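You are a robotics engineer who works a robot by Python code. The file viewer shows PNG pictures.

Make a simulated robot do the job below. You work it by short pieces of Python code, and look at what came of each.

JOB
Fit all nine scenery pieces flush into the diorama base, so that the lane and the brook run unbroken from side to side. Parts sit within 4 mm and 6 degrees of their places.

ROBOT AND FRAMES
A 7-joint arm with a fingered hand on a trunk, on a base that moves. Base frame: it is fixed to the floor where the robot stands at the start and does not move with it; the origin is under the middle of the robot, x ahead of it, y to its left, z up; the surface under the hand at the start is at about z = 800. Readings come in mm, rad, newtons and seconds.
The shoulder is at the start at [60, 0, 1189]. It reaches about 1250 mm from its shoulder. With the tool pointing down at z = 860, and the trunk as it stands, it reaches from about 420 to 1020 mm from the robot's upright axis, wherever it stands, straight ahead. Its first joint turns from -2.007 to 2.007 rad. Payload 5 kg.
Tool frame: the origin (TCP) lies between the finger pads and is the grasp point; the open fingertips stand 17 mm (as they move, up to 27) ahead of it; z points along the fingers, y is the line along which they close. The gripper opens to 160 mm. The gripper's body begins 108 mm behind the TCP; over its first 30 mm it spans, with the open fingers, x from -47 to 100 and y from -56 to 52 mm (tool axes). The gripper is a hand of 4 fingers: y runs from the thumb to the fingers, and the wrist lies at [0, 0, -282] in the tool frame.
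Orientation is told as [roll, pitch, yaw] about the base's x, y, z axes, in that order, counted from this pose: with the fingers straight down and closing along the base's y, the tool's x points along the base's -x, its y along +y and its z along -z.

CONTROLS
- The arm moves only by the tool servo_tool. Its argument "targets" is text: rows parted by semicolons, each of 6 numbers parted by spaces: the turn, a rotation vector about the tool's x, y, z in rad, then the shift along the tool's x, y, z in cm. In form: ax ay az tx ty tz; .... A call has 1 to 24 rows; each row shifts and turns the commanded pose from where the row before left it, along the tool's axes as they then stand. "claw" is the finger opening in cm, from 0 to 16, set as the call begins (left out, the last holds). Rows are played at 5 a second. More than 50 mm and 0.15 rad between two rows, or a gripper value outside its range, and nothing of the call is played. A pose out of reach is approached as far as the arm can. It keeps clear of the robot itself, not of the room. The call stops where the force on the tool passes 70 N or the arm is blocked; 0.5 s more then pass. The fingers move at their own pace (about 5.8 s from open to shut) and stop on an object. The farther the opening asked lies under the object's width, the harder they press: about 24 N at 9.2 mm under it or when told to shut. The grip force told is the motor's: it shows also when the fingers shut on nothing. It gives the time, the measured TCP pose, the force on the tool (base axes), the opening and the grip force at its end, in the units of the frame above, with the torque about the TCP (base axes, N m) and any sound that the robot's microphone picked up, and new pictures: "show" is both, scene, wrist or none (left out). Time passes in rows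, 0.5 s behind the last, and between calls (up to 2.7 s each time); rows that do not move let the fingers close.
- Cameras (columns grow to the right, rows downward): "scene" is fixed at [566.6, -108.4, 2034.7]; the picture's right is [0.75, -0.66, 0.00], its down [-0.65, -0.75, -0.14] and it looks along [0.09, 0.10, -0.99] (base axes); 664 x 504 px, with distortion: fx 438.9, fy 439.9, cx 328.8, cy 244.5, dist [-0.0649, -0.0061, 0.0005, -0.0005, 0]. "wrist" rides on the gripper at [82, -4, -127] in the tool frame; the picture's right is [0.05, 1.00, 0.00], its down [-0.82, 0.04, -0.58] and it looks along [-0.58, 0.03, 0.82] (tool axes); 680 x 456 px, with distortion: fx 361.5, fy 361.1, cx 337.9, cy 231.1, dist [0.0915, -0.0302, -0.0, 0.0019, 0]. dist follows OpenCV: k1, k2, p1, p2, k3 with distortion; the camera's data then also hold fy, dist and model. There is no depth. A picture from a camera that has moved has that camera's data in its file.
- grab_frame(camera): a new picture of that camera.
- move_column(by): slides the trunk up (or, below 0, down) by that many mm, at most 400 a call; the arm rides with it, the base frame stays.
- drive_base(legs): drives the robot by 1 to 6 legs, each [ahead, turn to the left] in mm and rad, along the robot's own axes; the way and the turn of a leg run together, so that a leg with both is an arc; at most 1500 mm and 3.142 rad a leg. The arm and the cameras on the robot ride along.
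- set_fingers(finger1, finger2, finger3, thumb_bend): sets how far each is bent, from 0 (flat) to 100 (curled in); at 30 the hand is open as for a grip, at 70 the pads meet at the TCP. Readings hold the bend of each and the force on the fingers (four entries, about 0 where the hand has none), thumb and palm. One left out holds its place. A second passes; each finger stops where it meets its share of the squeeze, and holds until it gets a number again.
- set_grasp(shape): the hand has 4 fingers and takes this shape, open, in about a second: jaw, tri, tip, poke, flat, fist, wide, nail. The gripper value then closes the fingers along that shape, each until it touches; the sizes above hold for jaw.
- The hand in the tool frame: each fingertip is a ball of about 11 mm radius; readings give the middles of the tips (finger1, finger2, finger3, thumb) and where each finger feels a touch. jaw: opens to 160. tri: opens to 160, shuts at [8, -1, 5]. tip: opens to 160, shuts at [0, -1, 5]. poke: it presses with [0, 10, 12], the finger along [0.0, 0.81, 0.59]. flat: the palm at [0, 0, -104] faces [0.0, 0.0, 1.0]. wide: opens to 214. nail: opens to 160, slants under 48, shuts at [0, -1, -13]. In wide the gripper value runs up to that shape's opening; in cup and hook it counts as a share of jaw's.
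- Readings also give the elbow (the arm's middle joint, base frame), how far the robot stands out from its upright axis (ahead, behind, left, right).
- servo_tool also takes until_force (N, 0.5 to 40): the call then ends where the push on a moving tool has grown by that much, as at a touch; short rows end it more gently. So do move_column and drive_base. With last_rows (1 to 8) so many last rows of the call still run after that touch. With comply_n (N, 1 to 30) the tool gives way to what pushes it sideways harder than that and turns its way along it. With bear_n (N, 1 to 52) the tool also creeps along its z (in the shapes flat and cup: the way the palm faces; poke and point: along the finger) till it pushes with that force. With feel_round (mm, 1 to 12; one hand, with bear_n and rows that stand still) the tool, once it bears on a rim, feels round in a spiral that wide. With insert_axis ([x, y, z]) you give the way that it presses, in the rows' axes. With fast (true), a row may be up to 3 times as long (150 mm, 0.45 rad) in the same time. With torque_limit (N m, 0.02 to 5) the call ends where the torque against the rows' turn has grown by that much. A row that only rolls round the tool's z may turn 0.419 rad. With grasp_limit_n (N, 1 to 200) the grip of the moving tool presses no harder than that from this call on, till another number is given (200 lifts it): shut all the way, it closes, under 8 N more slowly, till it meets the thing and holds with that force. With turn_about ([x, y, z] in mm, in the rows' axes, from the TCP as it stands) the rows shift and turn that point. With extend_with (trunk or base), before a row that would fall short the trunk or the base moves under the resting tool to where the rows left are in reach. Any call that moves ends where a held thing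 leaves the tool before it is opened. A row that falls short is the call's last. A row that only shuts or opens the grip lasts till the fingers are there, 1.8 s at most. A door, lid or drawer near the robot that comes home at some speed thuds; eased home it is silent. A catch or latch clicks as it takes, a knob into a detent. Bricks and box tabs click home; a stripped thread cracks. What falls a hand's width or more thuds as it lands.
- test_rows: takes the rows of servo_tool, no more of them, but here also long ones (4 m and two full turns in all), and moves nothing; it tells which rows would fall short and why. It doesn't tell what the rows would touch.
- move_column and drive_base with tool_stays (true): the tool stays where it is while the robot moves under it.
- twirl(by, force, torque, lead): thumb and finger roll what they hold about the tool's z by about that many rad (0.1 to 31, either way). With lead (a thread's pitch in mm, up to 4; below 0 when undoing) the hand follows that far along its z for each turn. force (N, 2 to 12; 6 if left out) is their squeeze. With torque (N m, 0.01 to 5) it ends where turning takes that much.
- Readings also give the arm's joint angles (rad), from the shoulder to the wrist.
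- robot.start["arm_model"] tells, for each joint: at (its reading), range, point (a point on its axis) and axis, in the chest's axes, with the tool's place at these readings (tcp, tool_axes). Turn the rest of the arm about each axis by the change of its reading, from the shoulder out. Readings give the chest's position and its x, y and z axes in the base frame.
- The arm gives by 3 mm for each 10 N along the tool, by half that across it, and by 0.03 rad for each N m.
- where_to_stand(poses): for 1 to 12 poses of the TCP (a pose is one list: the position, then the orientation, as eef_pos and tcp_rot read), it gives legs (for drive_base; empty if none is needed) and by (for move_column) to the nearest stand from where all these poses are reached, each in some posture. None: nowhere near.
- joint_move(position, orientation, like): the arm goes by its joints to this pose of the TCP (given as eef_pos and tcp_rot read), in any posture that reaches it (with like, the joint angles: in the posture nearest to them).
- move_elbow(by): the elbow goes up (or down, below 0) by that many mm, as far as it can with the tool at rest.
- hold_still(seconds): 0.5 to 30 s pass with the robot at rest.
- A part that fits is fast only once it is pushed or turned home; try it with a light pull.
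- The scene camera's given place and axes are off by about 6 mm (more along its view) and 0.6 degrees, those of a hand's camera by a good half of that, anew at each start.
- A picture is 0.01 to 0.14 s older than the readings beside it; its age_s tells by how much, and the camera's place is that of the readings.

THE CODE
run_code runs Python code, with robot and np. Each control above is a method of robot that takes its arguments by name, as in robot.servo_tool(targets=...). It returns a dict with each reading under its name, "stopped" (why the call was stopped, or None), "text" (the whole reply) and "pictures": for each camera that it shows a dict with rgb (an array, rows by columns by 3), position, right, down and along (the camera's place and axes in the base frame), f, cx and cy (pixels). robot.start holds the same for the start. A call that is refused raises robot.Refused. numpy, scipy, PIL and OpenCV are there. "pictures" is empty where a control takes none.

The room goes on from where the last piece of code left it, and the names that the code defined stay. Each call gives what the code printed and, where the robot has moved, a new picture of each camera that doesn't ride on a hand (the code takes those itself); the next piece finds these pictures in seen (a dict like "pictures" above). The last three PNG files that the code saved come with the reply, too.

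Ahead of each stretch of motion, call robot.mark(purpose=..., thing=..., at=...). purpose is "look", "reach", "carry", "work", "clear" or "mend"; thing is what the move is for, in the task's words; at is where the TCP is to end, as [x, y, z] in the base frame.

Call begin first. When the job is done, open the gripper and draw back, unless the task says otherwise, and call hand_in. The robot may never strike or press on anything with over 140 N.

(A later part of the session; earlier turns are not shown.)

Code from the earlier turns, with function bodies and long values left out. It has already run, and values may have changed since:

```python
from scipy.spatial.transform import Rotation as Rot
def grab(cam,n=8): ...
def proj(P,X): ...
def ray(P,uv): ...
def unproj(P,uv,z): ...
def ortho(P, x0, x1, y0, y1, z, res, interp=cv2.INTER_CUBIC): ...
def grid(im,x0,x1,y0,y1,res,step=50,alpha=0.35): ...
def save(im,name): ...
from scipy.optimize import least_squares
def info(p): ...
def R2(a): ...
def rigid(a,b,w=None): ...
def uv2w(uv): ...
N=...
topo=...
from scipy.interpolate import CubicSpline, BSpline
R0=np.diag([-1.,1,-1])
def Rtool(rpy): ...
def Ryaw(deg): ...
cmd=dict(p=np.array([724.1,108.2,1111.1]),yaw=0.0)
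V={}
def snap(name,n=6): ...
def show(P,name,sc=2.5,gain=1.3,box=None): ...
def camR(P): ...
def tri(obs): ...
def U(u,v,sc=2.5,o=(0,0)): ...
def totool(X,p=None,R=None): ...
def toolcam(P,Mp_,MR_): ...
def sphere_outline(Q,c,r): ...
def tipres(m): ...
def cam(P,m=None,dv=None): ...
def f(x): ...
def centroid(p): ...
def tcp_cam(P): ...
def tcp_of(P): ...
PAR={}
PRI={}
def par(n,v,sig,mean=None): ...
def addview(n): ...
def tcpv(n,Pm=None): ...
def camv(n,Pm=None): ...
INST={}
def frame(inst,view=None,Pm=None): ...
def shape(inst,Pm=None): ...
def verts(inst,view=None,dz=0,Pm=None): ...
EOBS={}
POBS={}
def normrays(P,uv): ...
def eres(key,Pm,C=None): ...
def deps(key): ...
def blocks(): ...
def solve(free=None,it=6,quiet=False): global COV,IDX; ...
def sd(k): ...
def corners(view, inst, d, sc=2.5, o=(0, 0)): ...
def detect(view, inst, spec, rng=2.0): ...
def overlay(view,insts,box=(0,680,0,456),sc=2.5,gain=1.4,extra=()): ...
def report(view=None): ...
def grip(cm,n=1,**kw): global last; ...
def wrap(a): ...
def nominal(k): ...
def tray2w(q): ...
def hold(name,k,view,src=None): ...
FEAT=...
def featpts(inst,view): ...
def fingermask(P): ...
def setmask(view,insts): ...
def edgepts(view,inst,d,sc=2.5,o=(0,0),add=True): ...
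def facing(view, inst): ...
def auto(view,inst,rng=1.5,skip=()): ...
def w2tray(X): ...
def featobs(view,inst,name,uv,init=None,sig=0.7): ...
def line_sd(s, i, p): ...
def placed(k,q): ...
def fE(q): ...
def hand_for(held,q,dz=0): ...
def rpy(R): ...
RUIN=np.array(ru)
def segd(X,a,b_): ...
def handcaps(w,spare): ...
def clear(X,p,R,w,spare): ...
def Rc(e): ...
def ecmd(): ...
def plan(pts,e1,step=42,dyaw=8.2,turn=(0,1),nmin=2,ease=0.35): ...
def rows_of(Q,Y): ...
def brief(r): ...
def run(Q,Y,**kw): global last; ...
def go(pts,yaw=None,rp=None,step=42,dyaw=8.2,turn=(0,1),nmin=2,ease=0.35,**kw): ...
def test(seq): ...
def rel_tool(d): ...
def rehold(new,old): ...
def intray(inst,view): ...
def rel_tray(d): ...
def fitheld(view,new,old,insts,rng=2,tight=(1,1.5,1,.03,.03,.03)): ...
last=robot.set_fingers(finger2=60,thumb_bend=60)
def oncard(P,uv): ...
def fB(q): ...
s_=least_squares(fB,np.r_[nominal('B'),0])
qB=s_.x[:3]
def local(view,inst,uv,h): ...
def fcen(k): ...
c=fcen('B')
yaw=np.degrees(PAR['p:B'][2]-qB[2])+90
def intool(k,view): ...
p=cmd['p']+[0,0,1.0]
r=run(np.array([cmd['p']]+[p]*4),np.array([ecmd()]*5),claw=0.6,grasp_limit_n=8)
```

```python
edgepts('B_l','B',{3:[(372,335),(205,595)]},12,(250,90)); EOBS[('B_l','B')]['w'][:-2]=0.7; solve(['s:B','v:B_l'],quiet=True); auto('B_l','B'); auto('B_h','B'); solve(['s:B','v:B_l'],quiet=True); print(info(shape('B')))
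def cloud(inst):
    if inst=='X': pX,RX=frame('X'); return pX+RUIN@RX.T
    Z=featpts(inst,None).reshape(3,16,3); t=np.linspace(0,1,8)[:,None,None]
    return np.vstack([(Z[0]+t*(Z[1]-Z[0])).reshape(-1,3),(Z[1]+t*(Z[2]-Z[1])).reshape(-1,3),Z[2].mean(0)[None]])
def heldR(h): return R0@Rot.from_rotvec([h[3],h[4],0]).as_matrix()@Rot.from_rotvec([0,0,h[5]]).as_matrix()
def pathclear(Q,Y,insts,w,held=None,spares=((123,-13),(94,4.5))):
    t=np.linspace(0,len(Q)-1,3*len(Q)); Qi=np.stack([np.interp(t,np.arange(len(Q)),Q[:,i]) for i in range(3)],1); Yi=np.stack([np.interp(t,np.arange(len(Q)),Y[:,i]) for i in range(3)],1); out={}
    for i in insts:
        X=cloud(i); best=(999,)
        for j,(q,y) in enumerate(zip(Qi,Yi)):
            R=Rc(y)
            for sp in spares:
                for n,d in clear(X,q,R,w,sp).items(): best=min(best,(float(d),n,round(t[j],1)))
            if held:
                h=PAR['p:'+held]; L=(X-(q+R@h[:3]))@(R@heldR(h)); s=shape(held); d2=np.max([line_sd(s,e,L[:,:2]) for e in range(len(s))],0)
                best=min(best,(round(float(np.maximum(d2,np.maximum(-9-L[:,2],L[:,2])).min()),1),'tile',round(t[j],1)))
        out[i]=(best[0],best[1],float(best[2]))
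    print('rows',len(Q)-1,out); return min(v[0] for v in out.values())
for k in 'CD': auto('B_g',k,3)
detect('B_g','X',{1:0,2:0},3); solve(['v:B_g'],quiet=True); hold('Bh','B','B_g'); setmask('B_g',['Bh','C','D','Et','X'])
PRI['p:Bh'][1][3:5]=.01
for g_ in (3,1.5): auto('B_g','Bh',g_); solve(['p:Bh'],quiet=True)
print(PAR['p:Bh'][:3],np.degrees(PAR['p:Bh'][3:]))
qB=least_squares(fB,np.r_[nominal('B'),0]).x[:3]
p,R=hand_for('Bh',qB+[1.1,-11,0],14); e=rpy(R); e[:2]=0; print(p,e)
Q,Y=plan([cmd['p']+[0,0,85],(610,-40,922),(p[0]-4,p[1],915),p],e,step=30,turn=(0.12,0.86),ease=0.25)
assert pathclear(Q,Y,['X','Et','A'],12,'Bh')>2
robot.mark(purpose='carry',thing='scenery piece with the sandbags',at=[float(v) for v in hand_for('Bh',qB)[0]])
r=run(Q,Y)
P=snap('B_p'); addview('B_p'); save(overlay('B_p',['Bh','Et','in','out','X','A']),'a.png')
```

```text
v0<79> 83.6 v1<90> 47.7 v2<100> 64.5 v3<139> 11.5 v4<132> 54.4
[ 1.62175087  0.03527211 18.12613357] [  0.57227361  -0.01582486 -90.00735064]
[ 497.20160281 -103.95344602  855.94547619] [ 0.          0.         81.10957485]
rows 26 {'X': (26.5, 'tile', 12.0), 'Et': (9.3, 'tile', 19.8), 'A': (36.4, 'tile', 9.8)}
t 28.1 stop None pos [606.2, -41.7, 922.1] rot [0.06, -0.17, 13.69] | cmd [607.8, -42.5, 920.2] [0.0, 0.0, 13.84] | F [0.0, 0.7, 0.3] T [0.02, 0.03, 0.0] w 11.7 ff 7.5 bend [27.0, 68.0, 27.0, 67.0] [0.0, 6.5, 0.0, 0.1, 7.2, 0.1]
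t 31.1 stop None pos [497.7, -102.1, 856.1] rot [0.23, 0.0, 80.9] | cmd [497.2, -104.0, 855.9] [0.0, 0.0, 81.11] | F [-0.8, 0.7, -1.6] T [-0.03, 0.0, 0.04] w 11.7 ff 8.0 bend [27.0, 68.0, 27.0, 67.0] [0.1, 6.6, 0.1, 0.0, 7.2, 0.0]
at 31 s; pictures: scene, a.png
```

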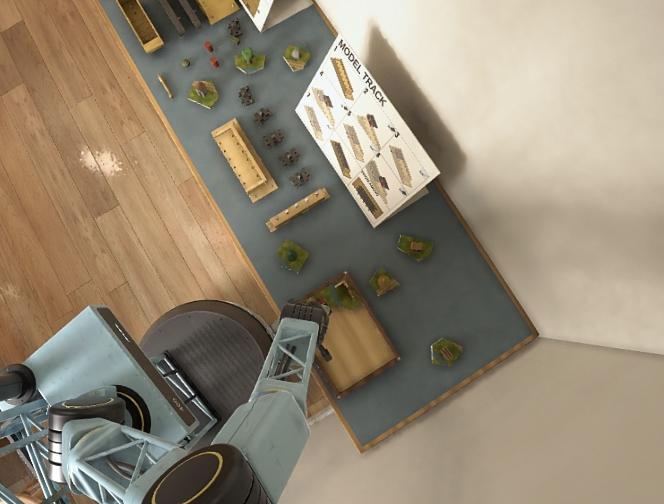

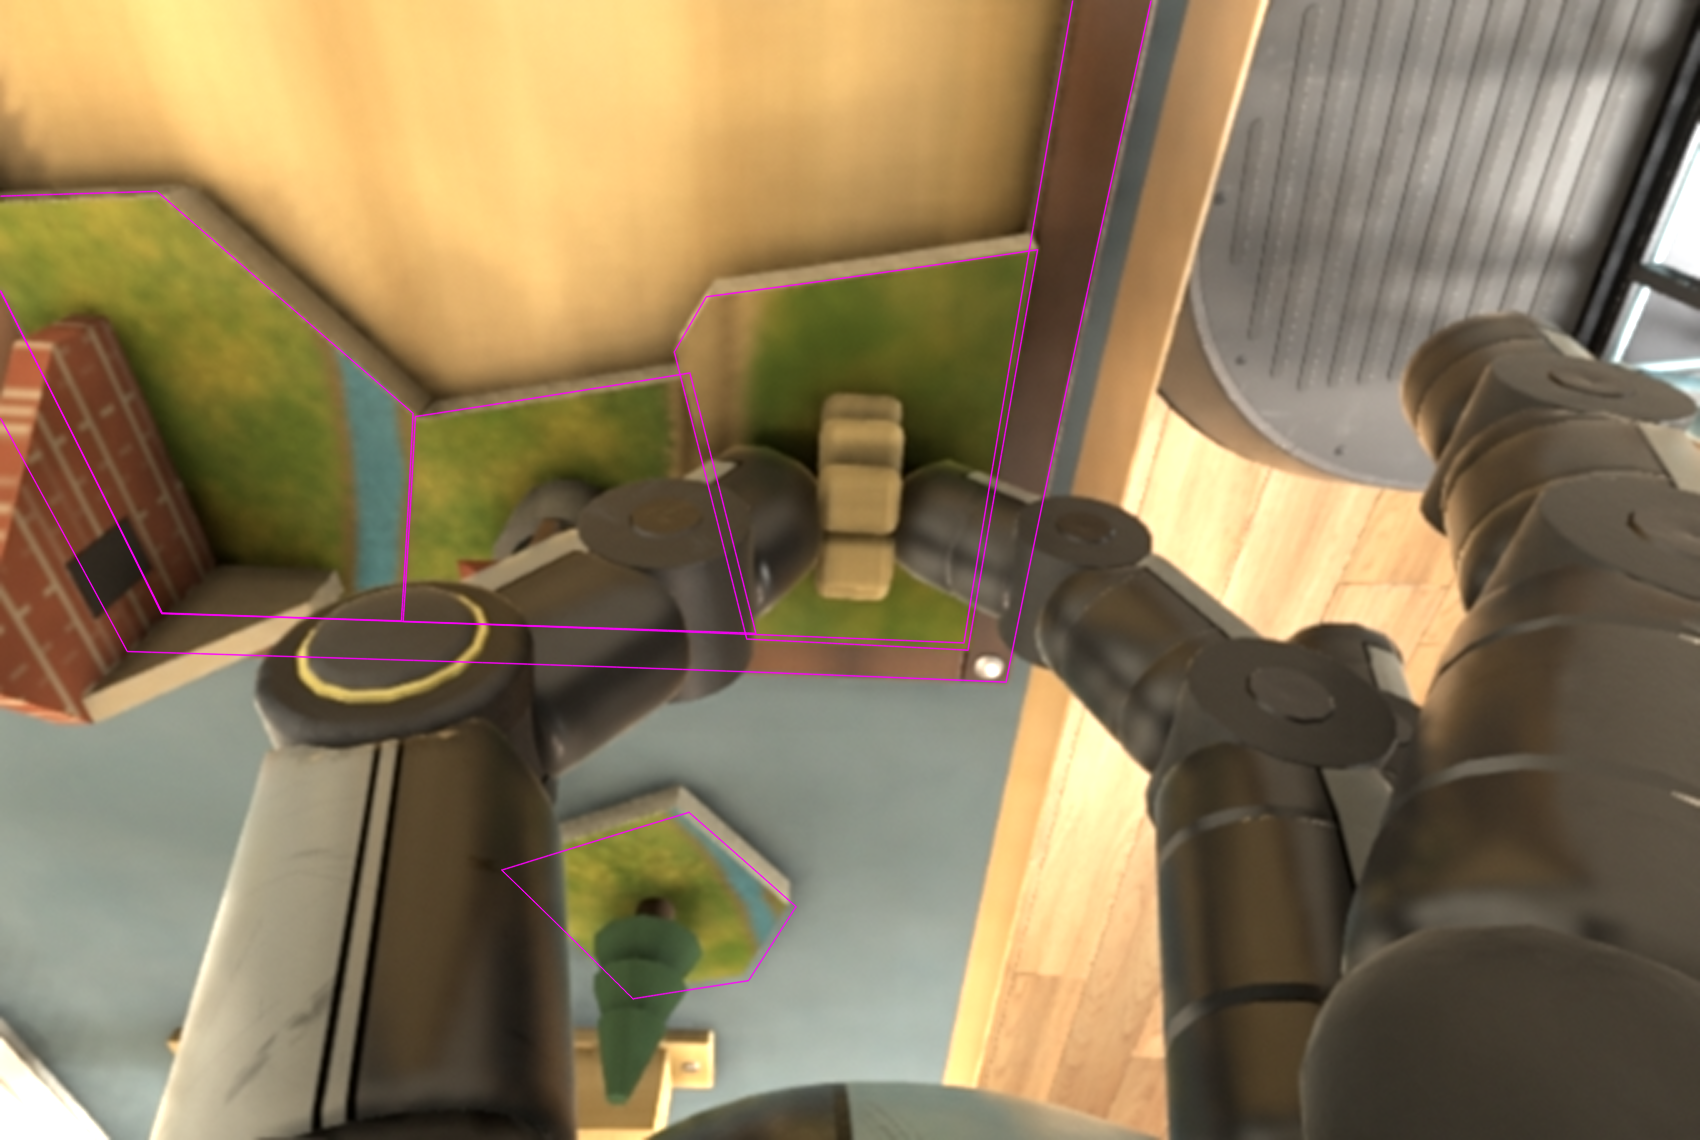

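```python
fitheld('B_p','Bh2','Bh',['Et','X','A'],tight=(.5,.5,.5,.01,.01,.01))
POBS[('B_p','screwBL')]=np.array(U(989,667)); corners('B_p','A',{2:(680,808),3:(789,904),4:(742,979)}); solve(['v:B_p','p:A','s:A'],quiet=True)
FEAT['A']=(17,17,70)
for _ in range(2):
    auto('B_p','Bh2'); detect('B_p','X',{1:0,2:0,102:0}); detect('B_p','Et',{1:0}); detect('B_p','out',{2:0,3:[(0,.3)]}); auto('B_p','A'); solve(it=3)
report(['B_p'])
def gaps(k,q,nb):
    # for each edge of tile k at pose q: the gap at its two ends to the rim or the neighbour that is already in
    s=placed(k,q); t=topo[k]; out={}; w,h,_=PAR['dim']
    for i in range(len(t)):
        a,b_=t[i],t[(i+1)%len(t)]; pts=s[[i,(i+1)%len(t)]]; na,nb_=np.array(N[a]),np.array(N[b_])
        if na[0]==nb_[0]==0: out['left']=-pts[:,1]
        elif na[0]==nb_[0]==264: out['right']=pts[:,1]+w
        elif na[1]==nb_[1]==0: out['back']=-pts[:,0]
        elif na[1]==nb_[1]==182: out['front']=pts[:,0]+h
        else:
            for m,qm in nb.items():
                tm=topo[m]
                for j in range(len(tm)):
                    if m!=k and tm[j]==b_ and tm[(j+1)%len(tm)]==a: out[m]=line_sd(placed(m,qm),j,pts)
    return out
def inplace(): return dict(X=np.zeros(3),**{k:PAR['p:'+CUR[k]] for k in CUR})
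CUR={'E':'Et'}
def qheld(inst,view): c,e=intray(inst,view); return np.r_[c[:2],np.radians(e[2])]
def pg(g): return {k:v.round(2).tolist() for k,v in g.items()}
s_=least_squares(fB,np.r_[nominal('B'),0]); qB=s_.x[:3]; print(s_.x,PAR['dim'])
print(intray('Bh2','B_p'),pg(gaps('B',qheld('Bh2','B_p'),inplace())),pg(gaps('E',PAR['p:Et'],inplace())),tcpv('B_p')[0]-cmd['p'])
p,R=hand_for('Bh2',qB); print([clear(cloud('Et'),p,R,w,(94,4.5))['th'] for w in (12,20,26)])
save(overlay('B_p',['Bh2','Et','in','out','X','A'],(0,480,0,420),4),'a.png')
```

```text
cost 285.1 mount [ 3.8662 -1.21   -5.3293  0.0063 -0.0042  0.0019] zt [810.8] th [8.7] zb [824.7]
cost 281.5 mount [ 3.9264 -1.2257 -5.4455  0.0064 -0.004   0.0018] zt [810.9] th [8.4] zb [824.6]
('B_p', 'A') 0:0.01(8) 1:-0.01(20) 2:0.01(35) 3:-0.01(18) 4:0.02(4)
('B_p', 'Bh2') 0:-0.01(62) 1:-0.01(55) 2:0.06(24) 3:-0.13(11) 4:0.05(86)
('B_p', 'X') 1:-0.14(37) 2:-0.20(52) 102:0.65(81)
('B_p', 'Et') 1:0.21(61)
('B_p', 'out') 2:0.08(165) 3:0.03(59)
[-151.45203522  -41.22902149    0.00832841    0.62671265] [259.82604293 179.40829767  11.61997702]
(array([-149.99573469,  -51.71646454,   14.48682923]), array([0.12568715, 0.58428533, 0.29465356])) {'front': [2.03, 2.13], 'left': [10.78, 10.77], 'E': [0.88, 1.41]} {'X': [0.47, 0.47], 'left': [0.4, -0.04]} [0.77444483 1.08318586 0.8204617 ]
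[np.float64(3.4), np.float64(-0.1), np.float64(-2.8)]
at 31 s; pictures: a.png
```

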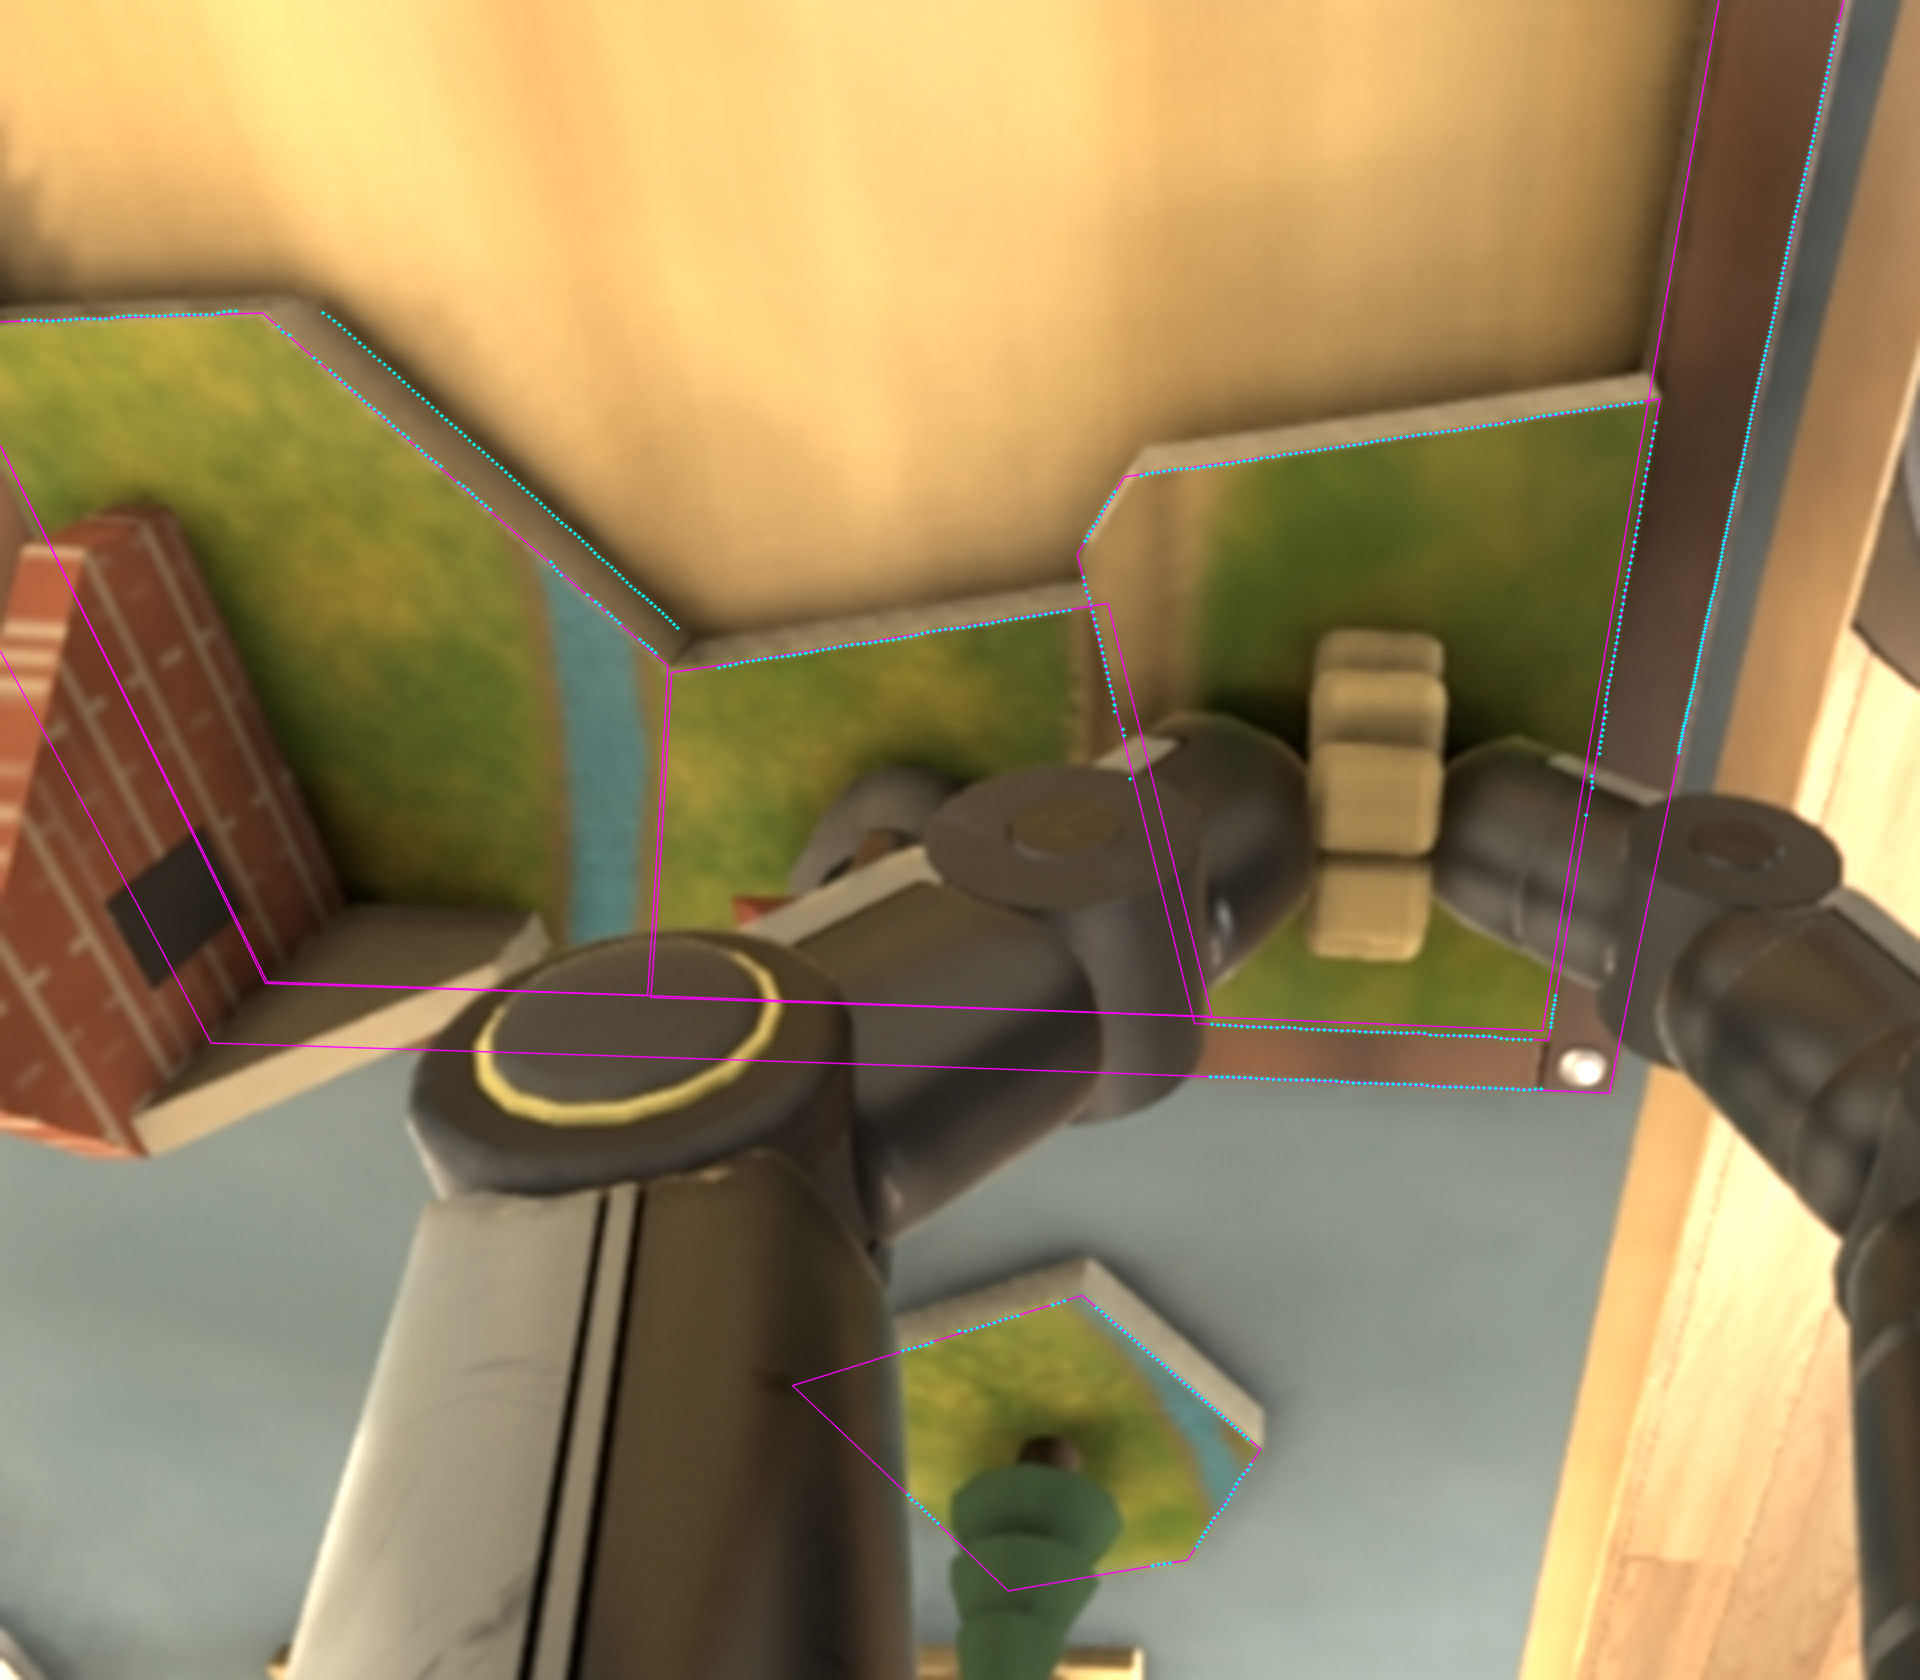

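```python
for key,o_ in EOBS.items(): o_['w']=np.where(o_['low']>0,o_['w']*0.3,o_['w'])
r=go([rel_tray([-0.1,0.8,-10]),rel_tray([-0.3,2,-12.4]),rel_tray([-1.2,10,-12.6]),rel_tray([-1.7,12.8,-13.6])],step=4.5,ease=0.2)
P=snap('B_d'); fitheld('B_d','Bh3','Bh2',['Et','X','A'],tight=(1,1,.7,.02,.02,.02))
for g_ in (3,1.5):
    detect('B_d','Bh3',{3:0,4:0},g_); detect('B_d','X',{1:0,2:0},g_); detect('B_d','Et',{1:0},g_); detect('B_d','out',{2:0,3:[(0,.25)]},g_); auto('B_d','A',g_); solve(['v:B_d','p:Bh3'],quiet=True)
report(['B_d']); print(intray('Bh3','B_d'),pg(gaps('B',qheld('Bh3','B_d'),inplace())))
save(overlay('B_d',['Bh3','Et','in','out','X','A'],(0,520,0,420),3),'a.png'); show(V['B_d'],'b.png',6,1.5,(220,480,70,300))
```

```text
t 32.7 stop None pos [498.3, -93.3, 843.3] rot [0.23, 0.11, 80.9] | cmd [497.5, -91.0, 842.3] [0.0, 0.0, 81.11] | F [1.2, -5.4, 0.0] T [-0.05, 0.0, -0.01] w 11.8 ff 8.4 bend [27.0, 68.0, 27.0, 67.0] [0.0, 6.2, 0.0, 0.1, 9.1, 0.0]
('B_d', 'Bh3') 3:-0.00(10) 4:-0.00(86)
('B_d', 'X') 1:-0.05(12) 2:0.15(88)
('B_d', 'Et') 1:0.12(72)
('B_d', 'out') 2:-0.25(132) 3:0.24(51)
('B_d', 'A') 1:-0.20(18) 2:-0.00(36) 3:0.01(19) 4:-0.09(7)
(array([-150.64504869,  -40.92667485,    0.9006336 ]), array([0.27805504, 0.69324498, 0.17580875])) {'front': [1.29, 1.57], 'left': [-0.06, 0.02], 'E': [-0.58, 0.09]}
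at 33 s; pictures: scene, a.png, b.png
```

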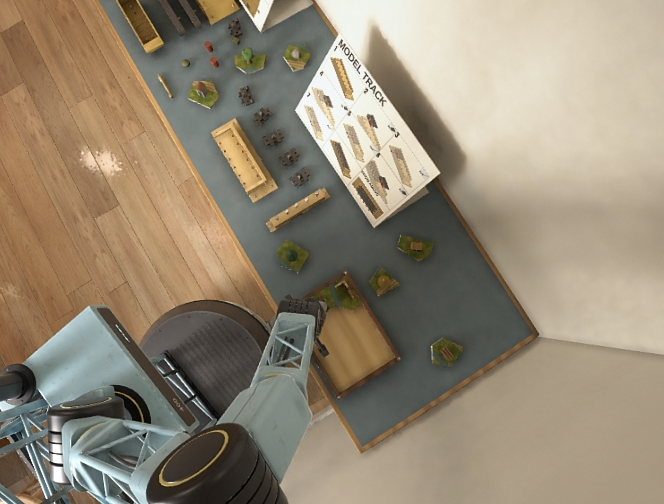

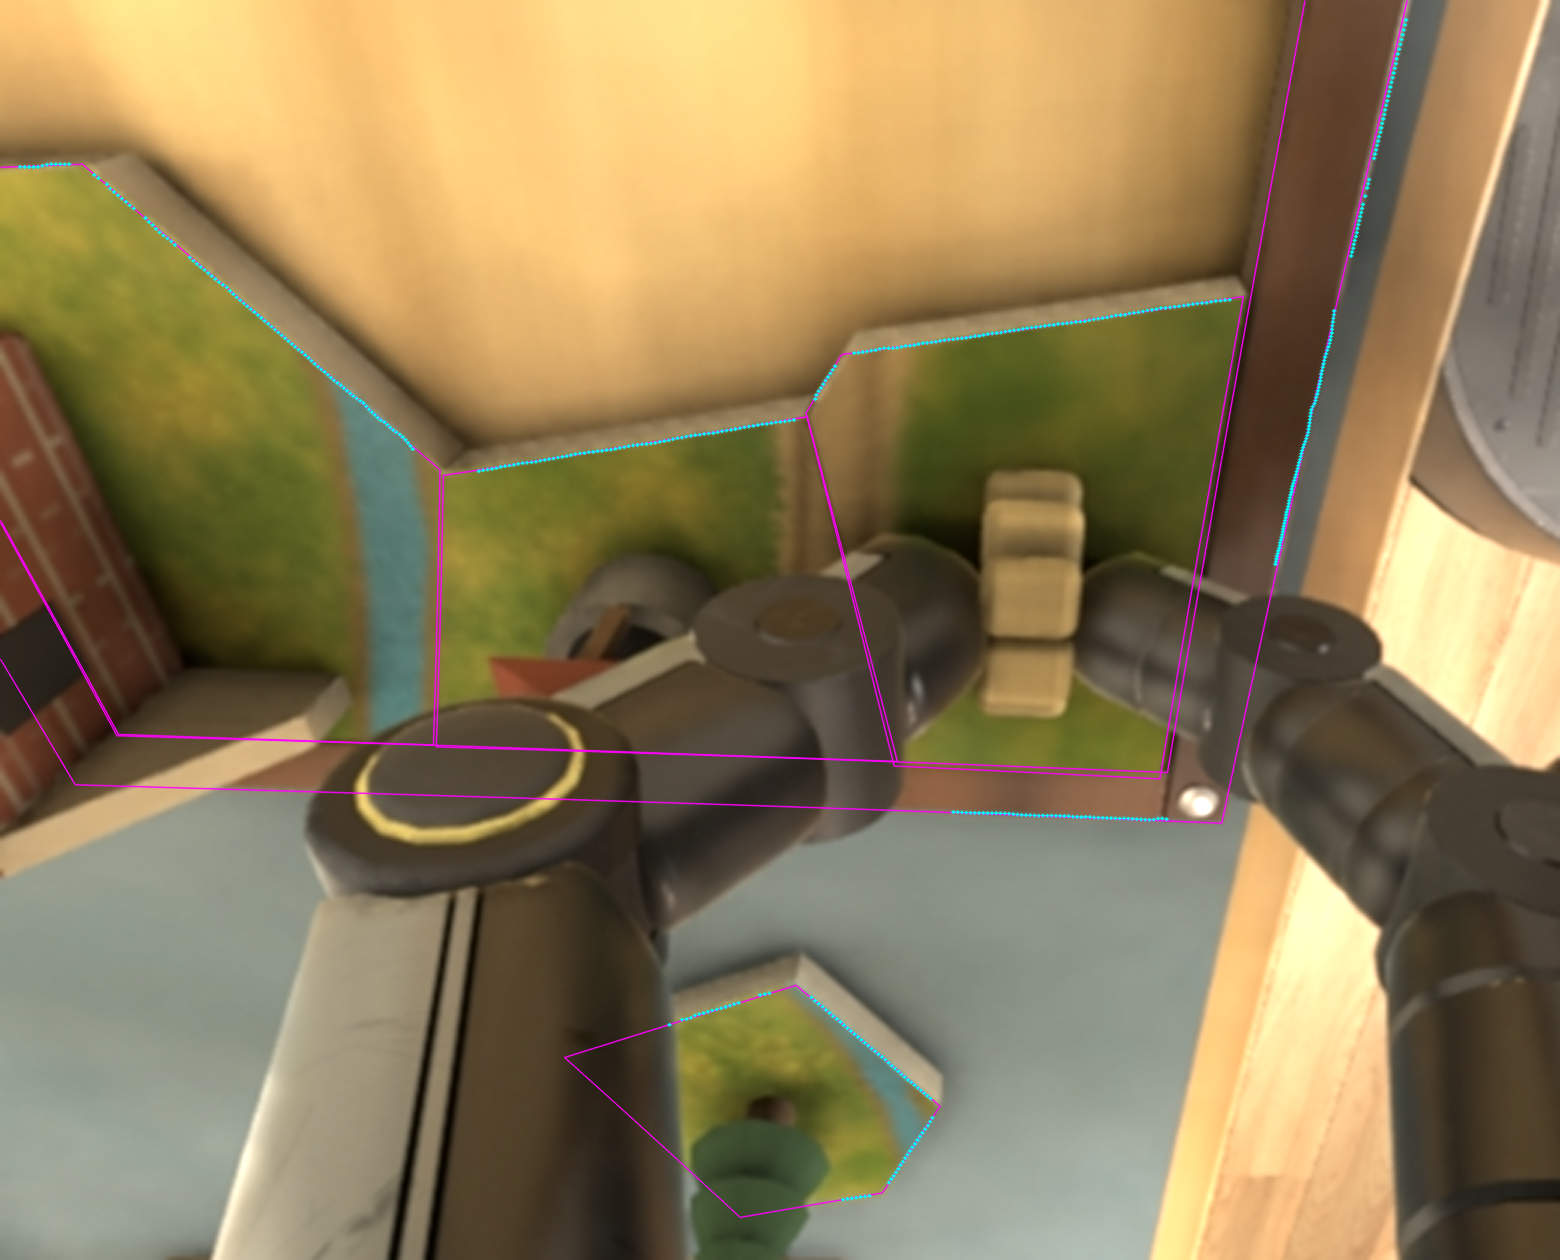

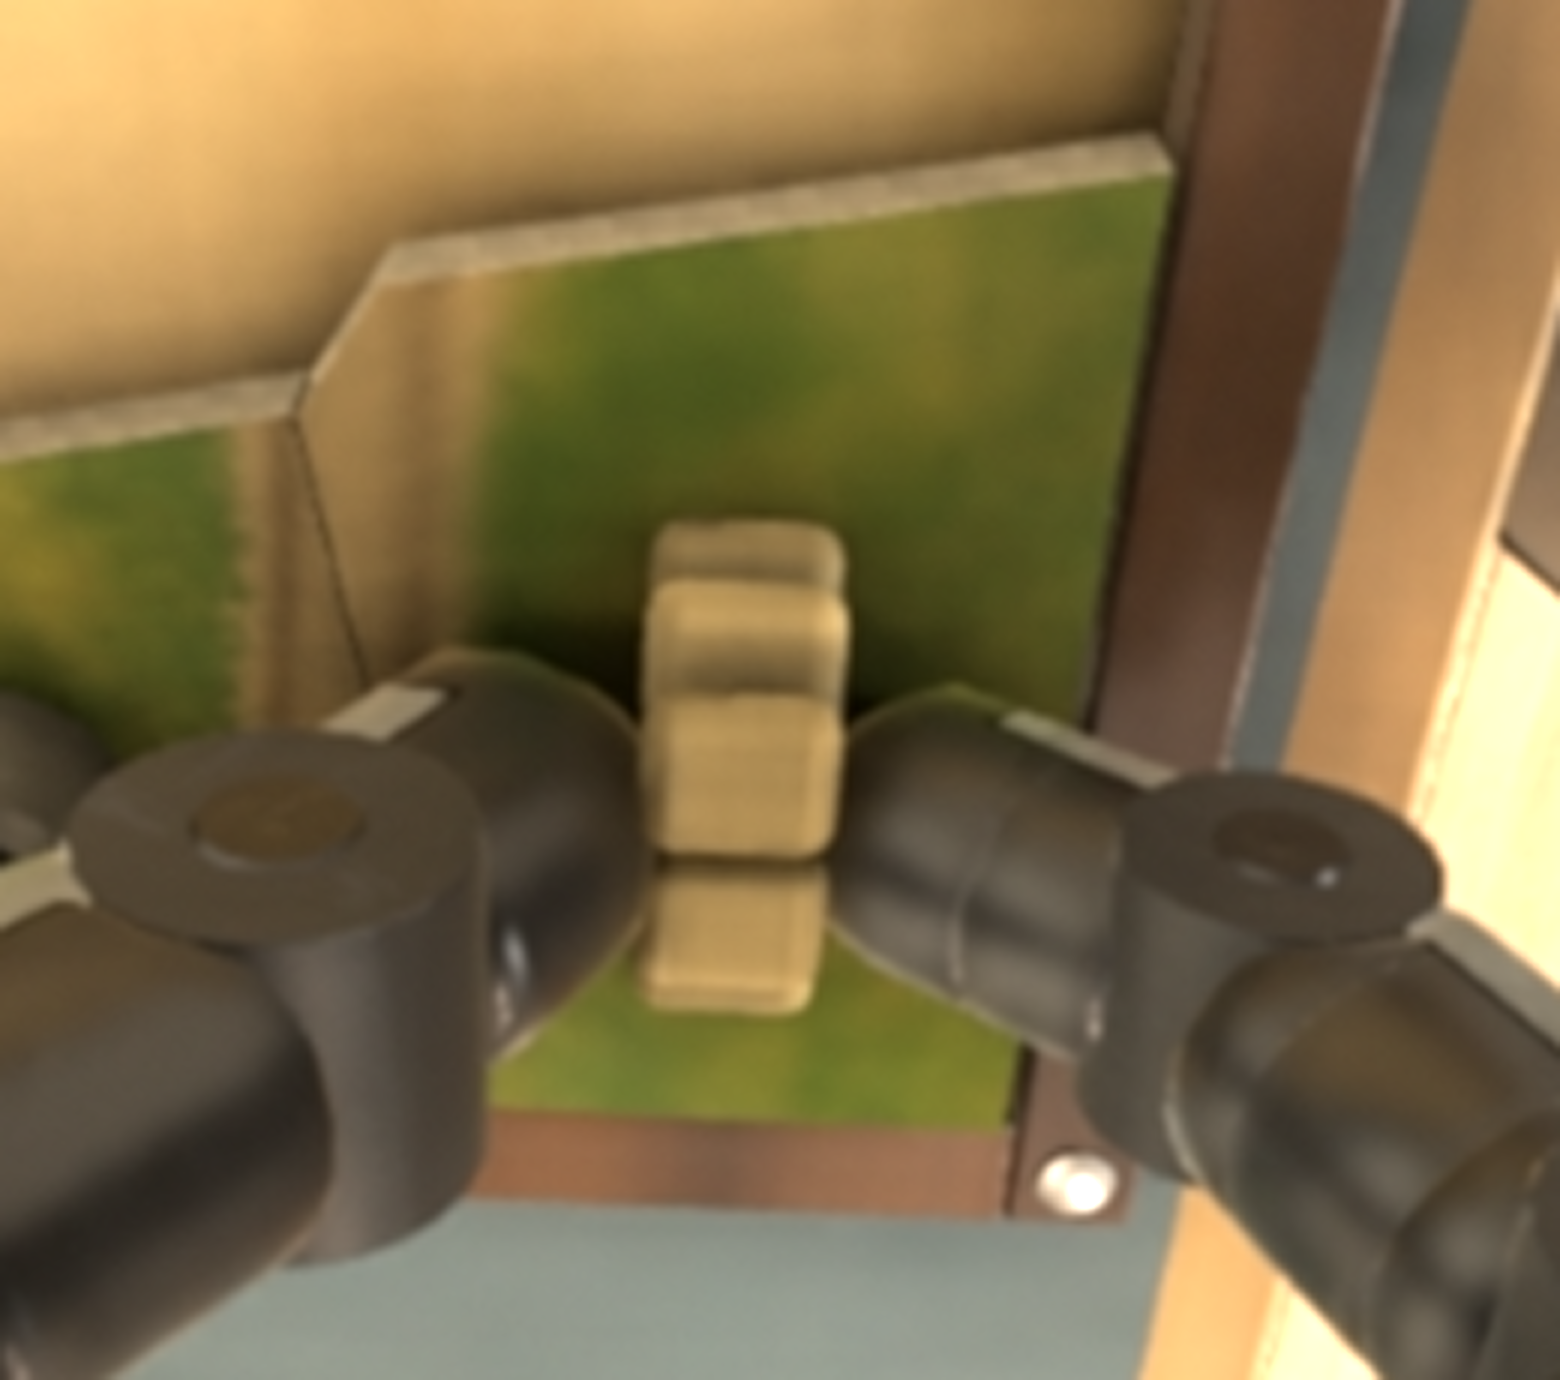

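```python
r=go([rel_tray([-1.4,-1.0,-0.7])],nmin=1)
robot.mark(purpose='clear',thing='scenery piece with the sandbags',at=[495,-93,910])
r=grip(2.0)
P=snap('B_r'); addview('B_r')
def settle(k,held,view):
    par('p:'+k+'t',qheld(held,view),[3,3,.05]); INST[k+'t']=dict(shape=k,kind='tray'); CUR[k]=k+'t'
settle('B','Bh3','B_d'); setmask('B_r',['Bt','Et','X','A'])
for g_ in (3,1.5):
    detect('B_r','Bt',{3:0,4:0,1:0},g_); detect('B_r','X',{1:0,2:0},g_); detect('B_r','Et',{1:0},g_); detect('B_r','out',{2:0,3:[(0,.25)]},g_); auto('B_r','A',g_); solve(['v:B_r','p:Bt'],quiet=True)
report(['B_r']); print(PAR['p:Bt'],pg(gaps('B',PAR['p:Bt'],inplace())))
show(V['B_r'],'b.png',5,1.5,(120,480,70,300))
print(PAR['p:F'],np.degrees(PAR['p:F'][2]),fcen('F'),np.degrees(nominal('F')[2]))
```

```text
t 33.3 stop None pos [496.3, -93.4, 842.7] rot [0.17, 0.11, 80.9] | cmd [496.0, -91.8, 841.6] [0.0, 0.0, 81.11] | F [1.6, -3.2, 2.9] T [-0.01, -0.06, 0.05] w 12.6 ff 7.9 bend [27.0, 68.0, 27.0, 67.0] [0.1, 6.0, 0.0, 0.1, 11.2, 0.0]
t 35.4 stop None pos [496.3, -93.6, 842.8] rot [0.23, 0.0, 80.9] | cmd [496.0, -91.8, 841.6] [0.0, 0.0, 81.11] | F [0.9, 0.2, 0.3] T [-0.01, -0.01, -0.04] w 18.9 ff 0.1 bend [27.0, 66.0, 27.0, 65.0] [0.0, 0.0, 0.0, 0.0, 0.5, 0.1]
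[0.0, 0.0, 0.0, 0.0, 0.5, 0.1] [[29.5, 94.8, 3.8], [0.2, 18.1, 6.7], [-30.5, 94.9, 4.8], [0.2, -21.6, 4.1]]
('B_r', 'Bt') 1:0.00(54) 3:0.00(11) 4:-0.00(81)
('B_r', 'X') 1:-0.23(10) 2:0.09(87)
('B_r', 'Et') 1:0.20(70)
('B_r', 'out') 2:-0.06(111) 3:0.19(53)
('B_r', 'A') 1:-0.05(17) 2:-0.04(36) 3:-0.04(19) 4:-0.02(8)
[-151.81159796  -41.16445052    0.00690151] {'front': [0.29, 0.24], 'left': [0.28, 0.18], 'E': [0.75, 1.17]}
[ 724.38603288 -416.26859737   -3.16965749] -181.6079968120918 [ 724.42651464 -416.40738203] 0.02843146189479829
at 35 s; pictures: scene, b.png
```

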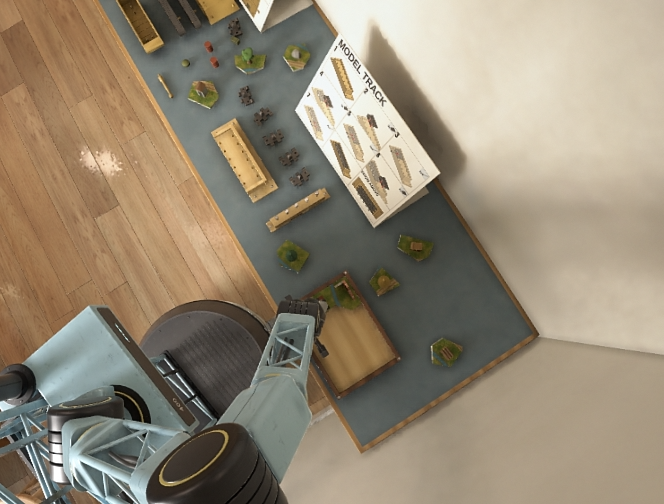

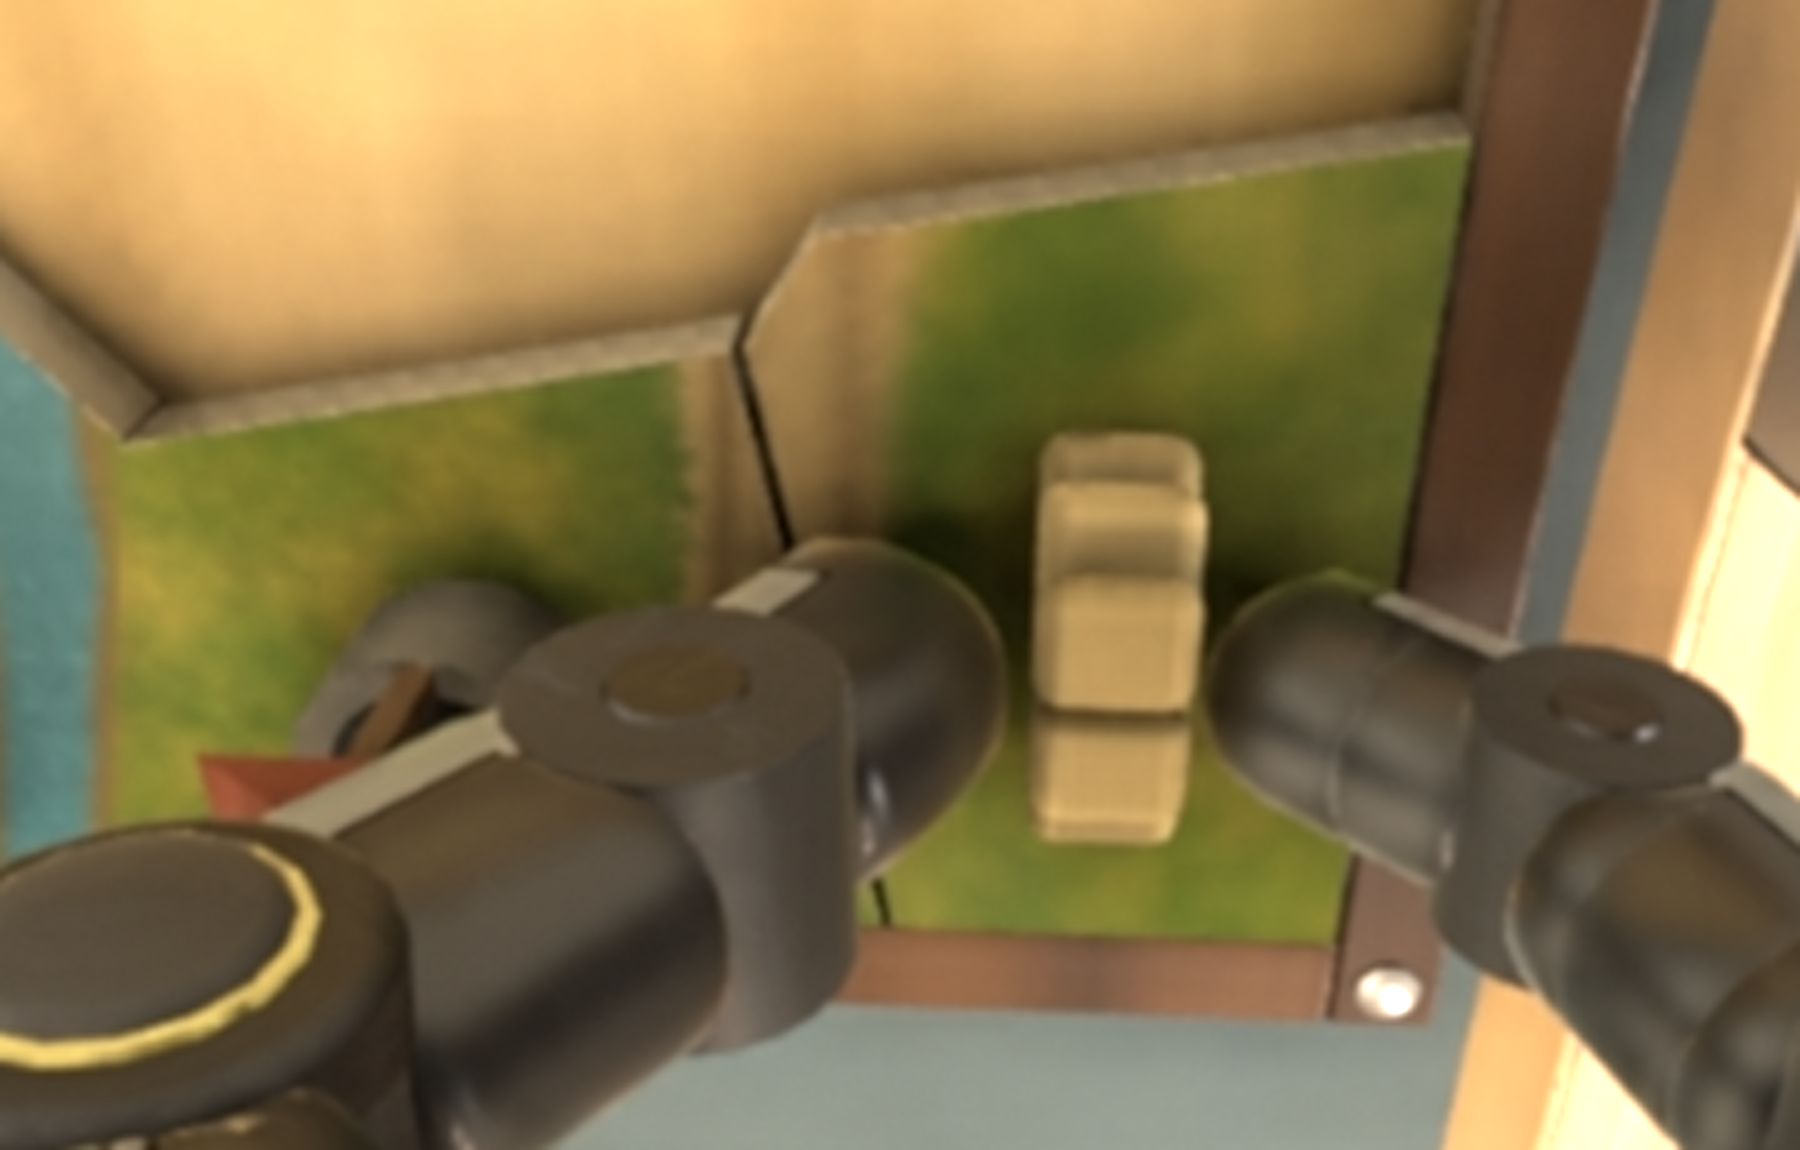

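```python
def prof(t,a):
    t=np.clip(t,0,1)
    if a<=0: return t
    return np.where(t<a,t*t/(2*a),np.where(t>1-a,1-a-(1-t)**2/(2*a),t-a/2))/(1-a)
def plan(pts,e1,step=42,dyaw=8.55,turn=(0,1),nmin=2,ease=0.35,ramp=0.1):
    p0=cmd['p']; e0=ecmd(); e1=np.array(e1,float)
    P=np.array([p0]+[np.array(p,float) for p in pts]); k=min(2,len(P)-1)
    kn=np.r_[[0]*k,np.linspace(0,1,len(P)-k+1),[1]*k]; C=BSpline(kn,P,k)(np.linspace(0,1,600))
    s=np.r_[0,np.cumsum(np.linalg.norm(np.diff(C,axis=0),axis=1))]+np.arange(600)*1e-12
    for n in range(nmin,200):
        t=np.linspace(0,1,n+1); ss=prof(t,ease)*s[-1]
        Q=np.stack([np.interp(ss,s,C[:,i]) for i in range(3)],1)
        Y=e0+(e1-e0)*prof((t-turn[0])/(turn[1]-turn[0]),ramp)[:,None]
        if np.linalg.norm(np.diff(Q,axis=0),axis=1).max()<=step and np.linalg.norm(np.diff(Y,axis=0),axis=1).max()<=dyaw: break
    return Q,Y
c=fcen('F')
Q,Y=plan([cmd['p']+[0,0,45],cmd['p']+[5,-10,85],(c[0]-25,c[1]+35,925),(c[0],c[1],890)],[0,0,-91.6],step=32,turn=(0.11,1),ease=0.16,ramp=0.04)
pathclear(Q,Y,['X','Et','Bt','C','F'],20); assert len(Q)<=25
test([(Q[6],Y[6]),(Q[12],Y[12]),(Q[18],Y[18]),(Q[-1],Y[-1])])
print(last['elbow'],last['stands out'])
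```

```text
rows 24 {'X': (41.6, 'f3', 12.0), 'Et': (1.3, 'th', 0.0), 'Bt': (0.4, 'th', 0.0), 'C': (73.8, 'f3', 14.6), 'F': (37.4, 'th', 24.0)}
every row is in reach
fingertips at the last pose, as now bent (base frame): [[820.0, -389.0, 886.0], [742.0, -417.0, 884.0], [818.0, -449.0, 885.0], [702.0, -416.0, 886.0]]
[349.5, -186.9, 1554.9] [576.0, 310.0, 350.0, 350.0]
at 35 s; pictures: scene
```

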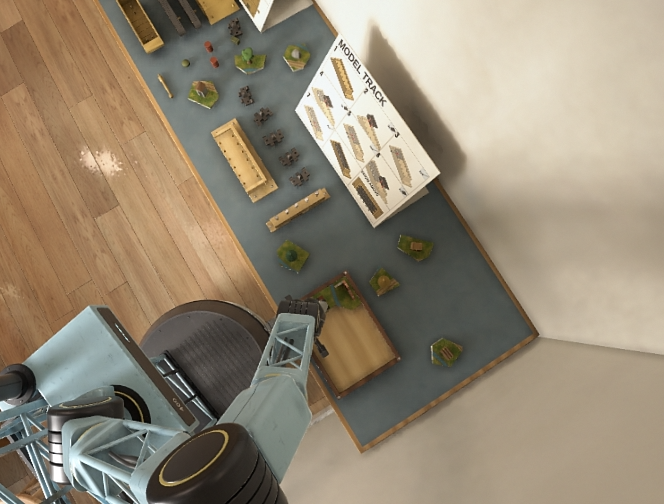

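```python
robot.mark(purpose='reach',thing='scenery piece with the log pile',at=[724,-416,831])
r=run(Q,Y); print(r['elbow'],r['stands out'])
P=snap('F_h'); addview('F_h'); save(overlay('F_h',['F','in','out']),'a.png')
```

```text
t 40.7 stop None pos [724.8, -417.3, 890.8] rot [-0.29, 0.23, -91.67] | cmd [724.4, -416.4, 890.0] [0.0, 0.0, -91.6] | F [-1.1, 0.3, 0.0] T [0.0, 0.03, -0.02] w 21.4 ff 0.1 bend [3.0, 65.0, 2.0, 64.0] [0.0, 0.0, 0.0, 0.1, 0.1, 0.0]
[415.4, -226.6, 1455.1] [863.0, 310.0, 350.0, 483.0]
at 41 s; pictures: scene, a.png
```

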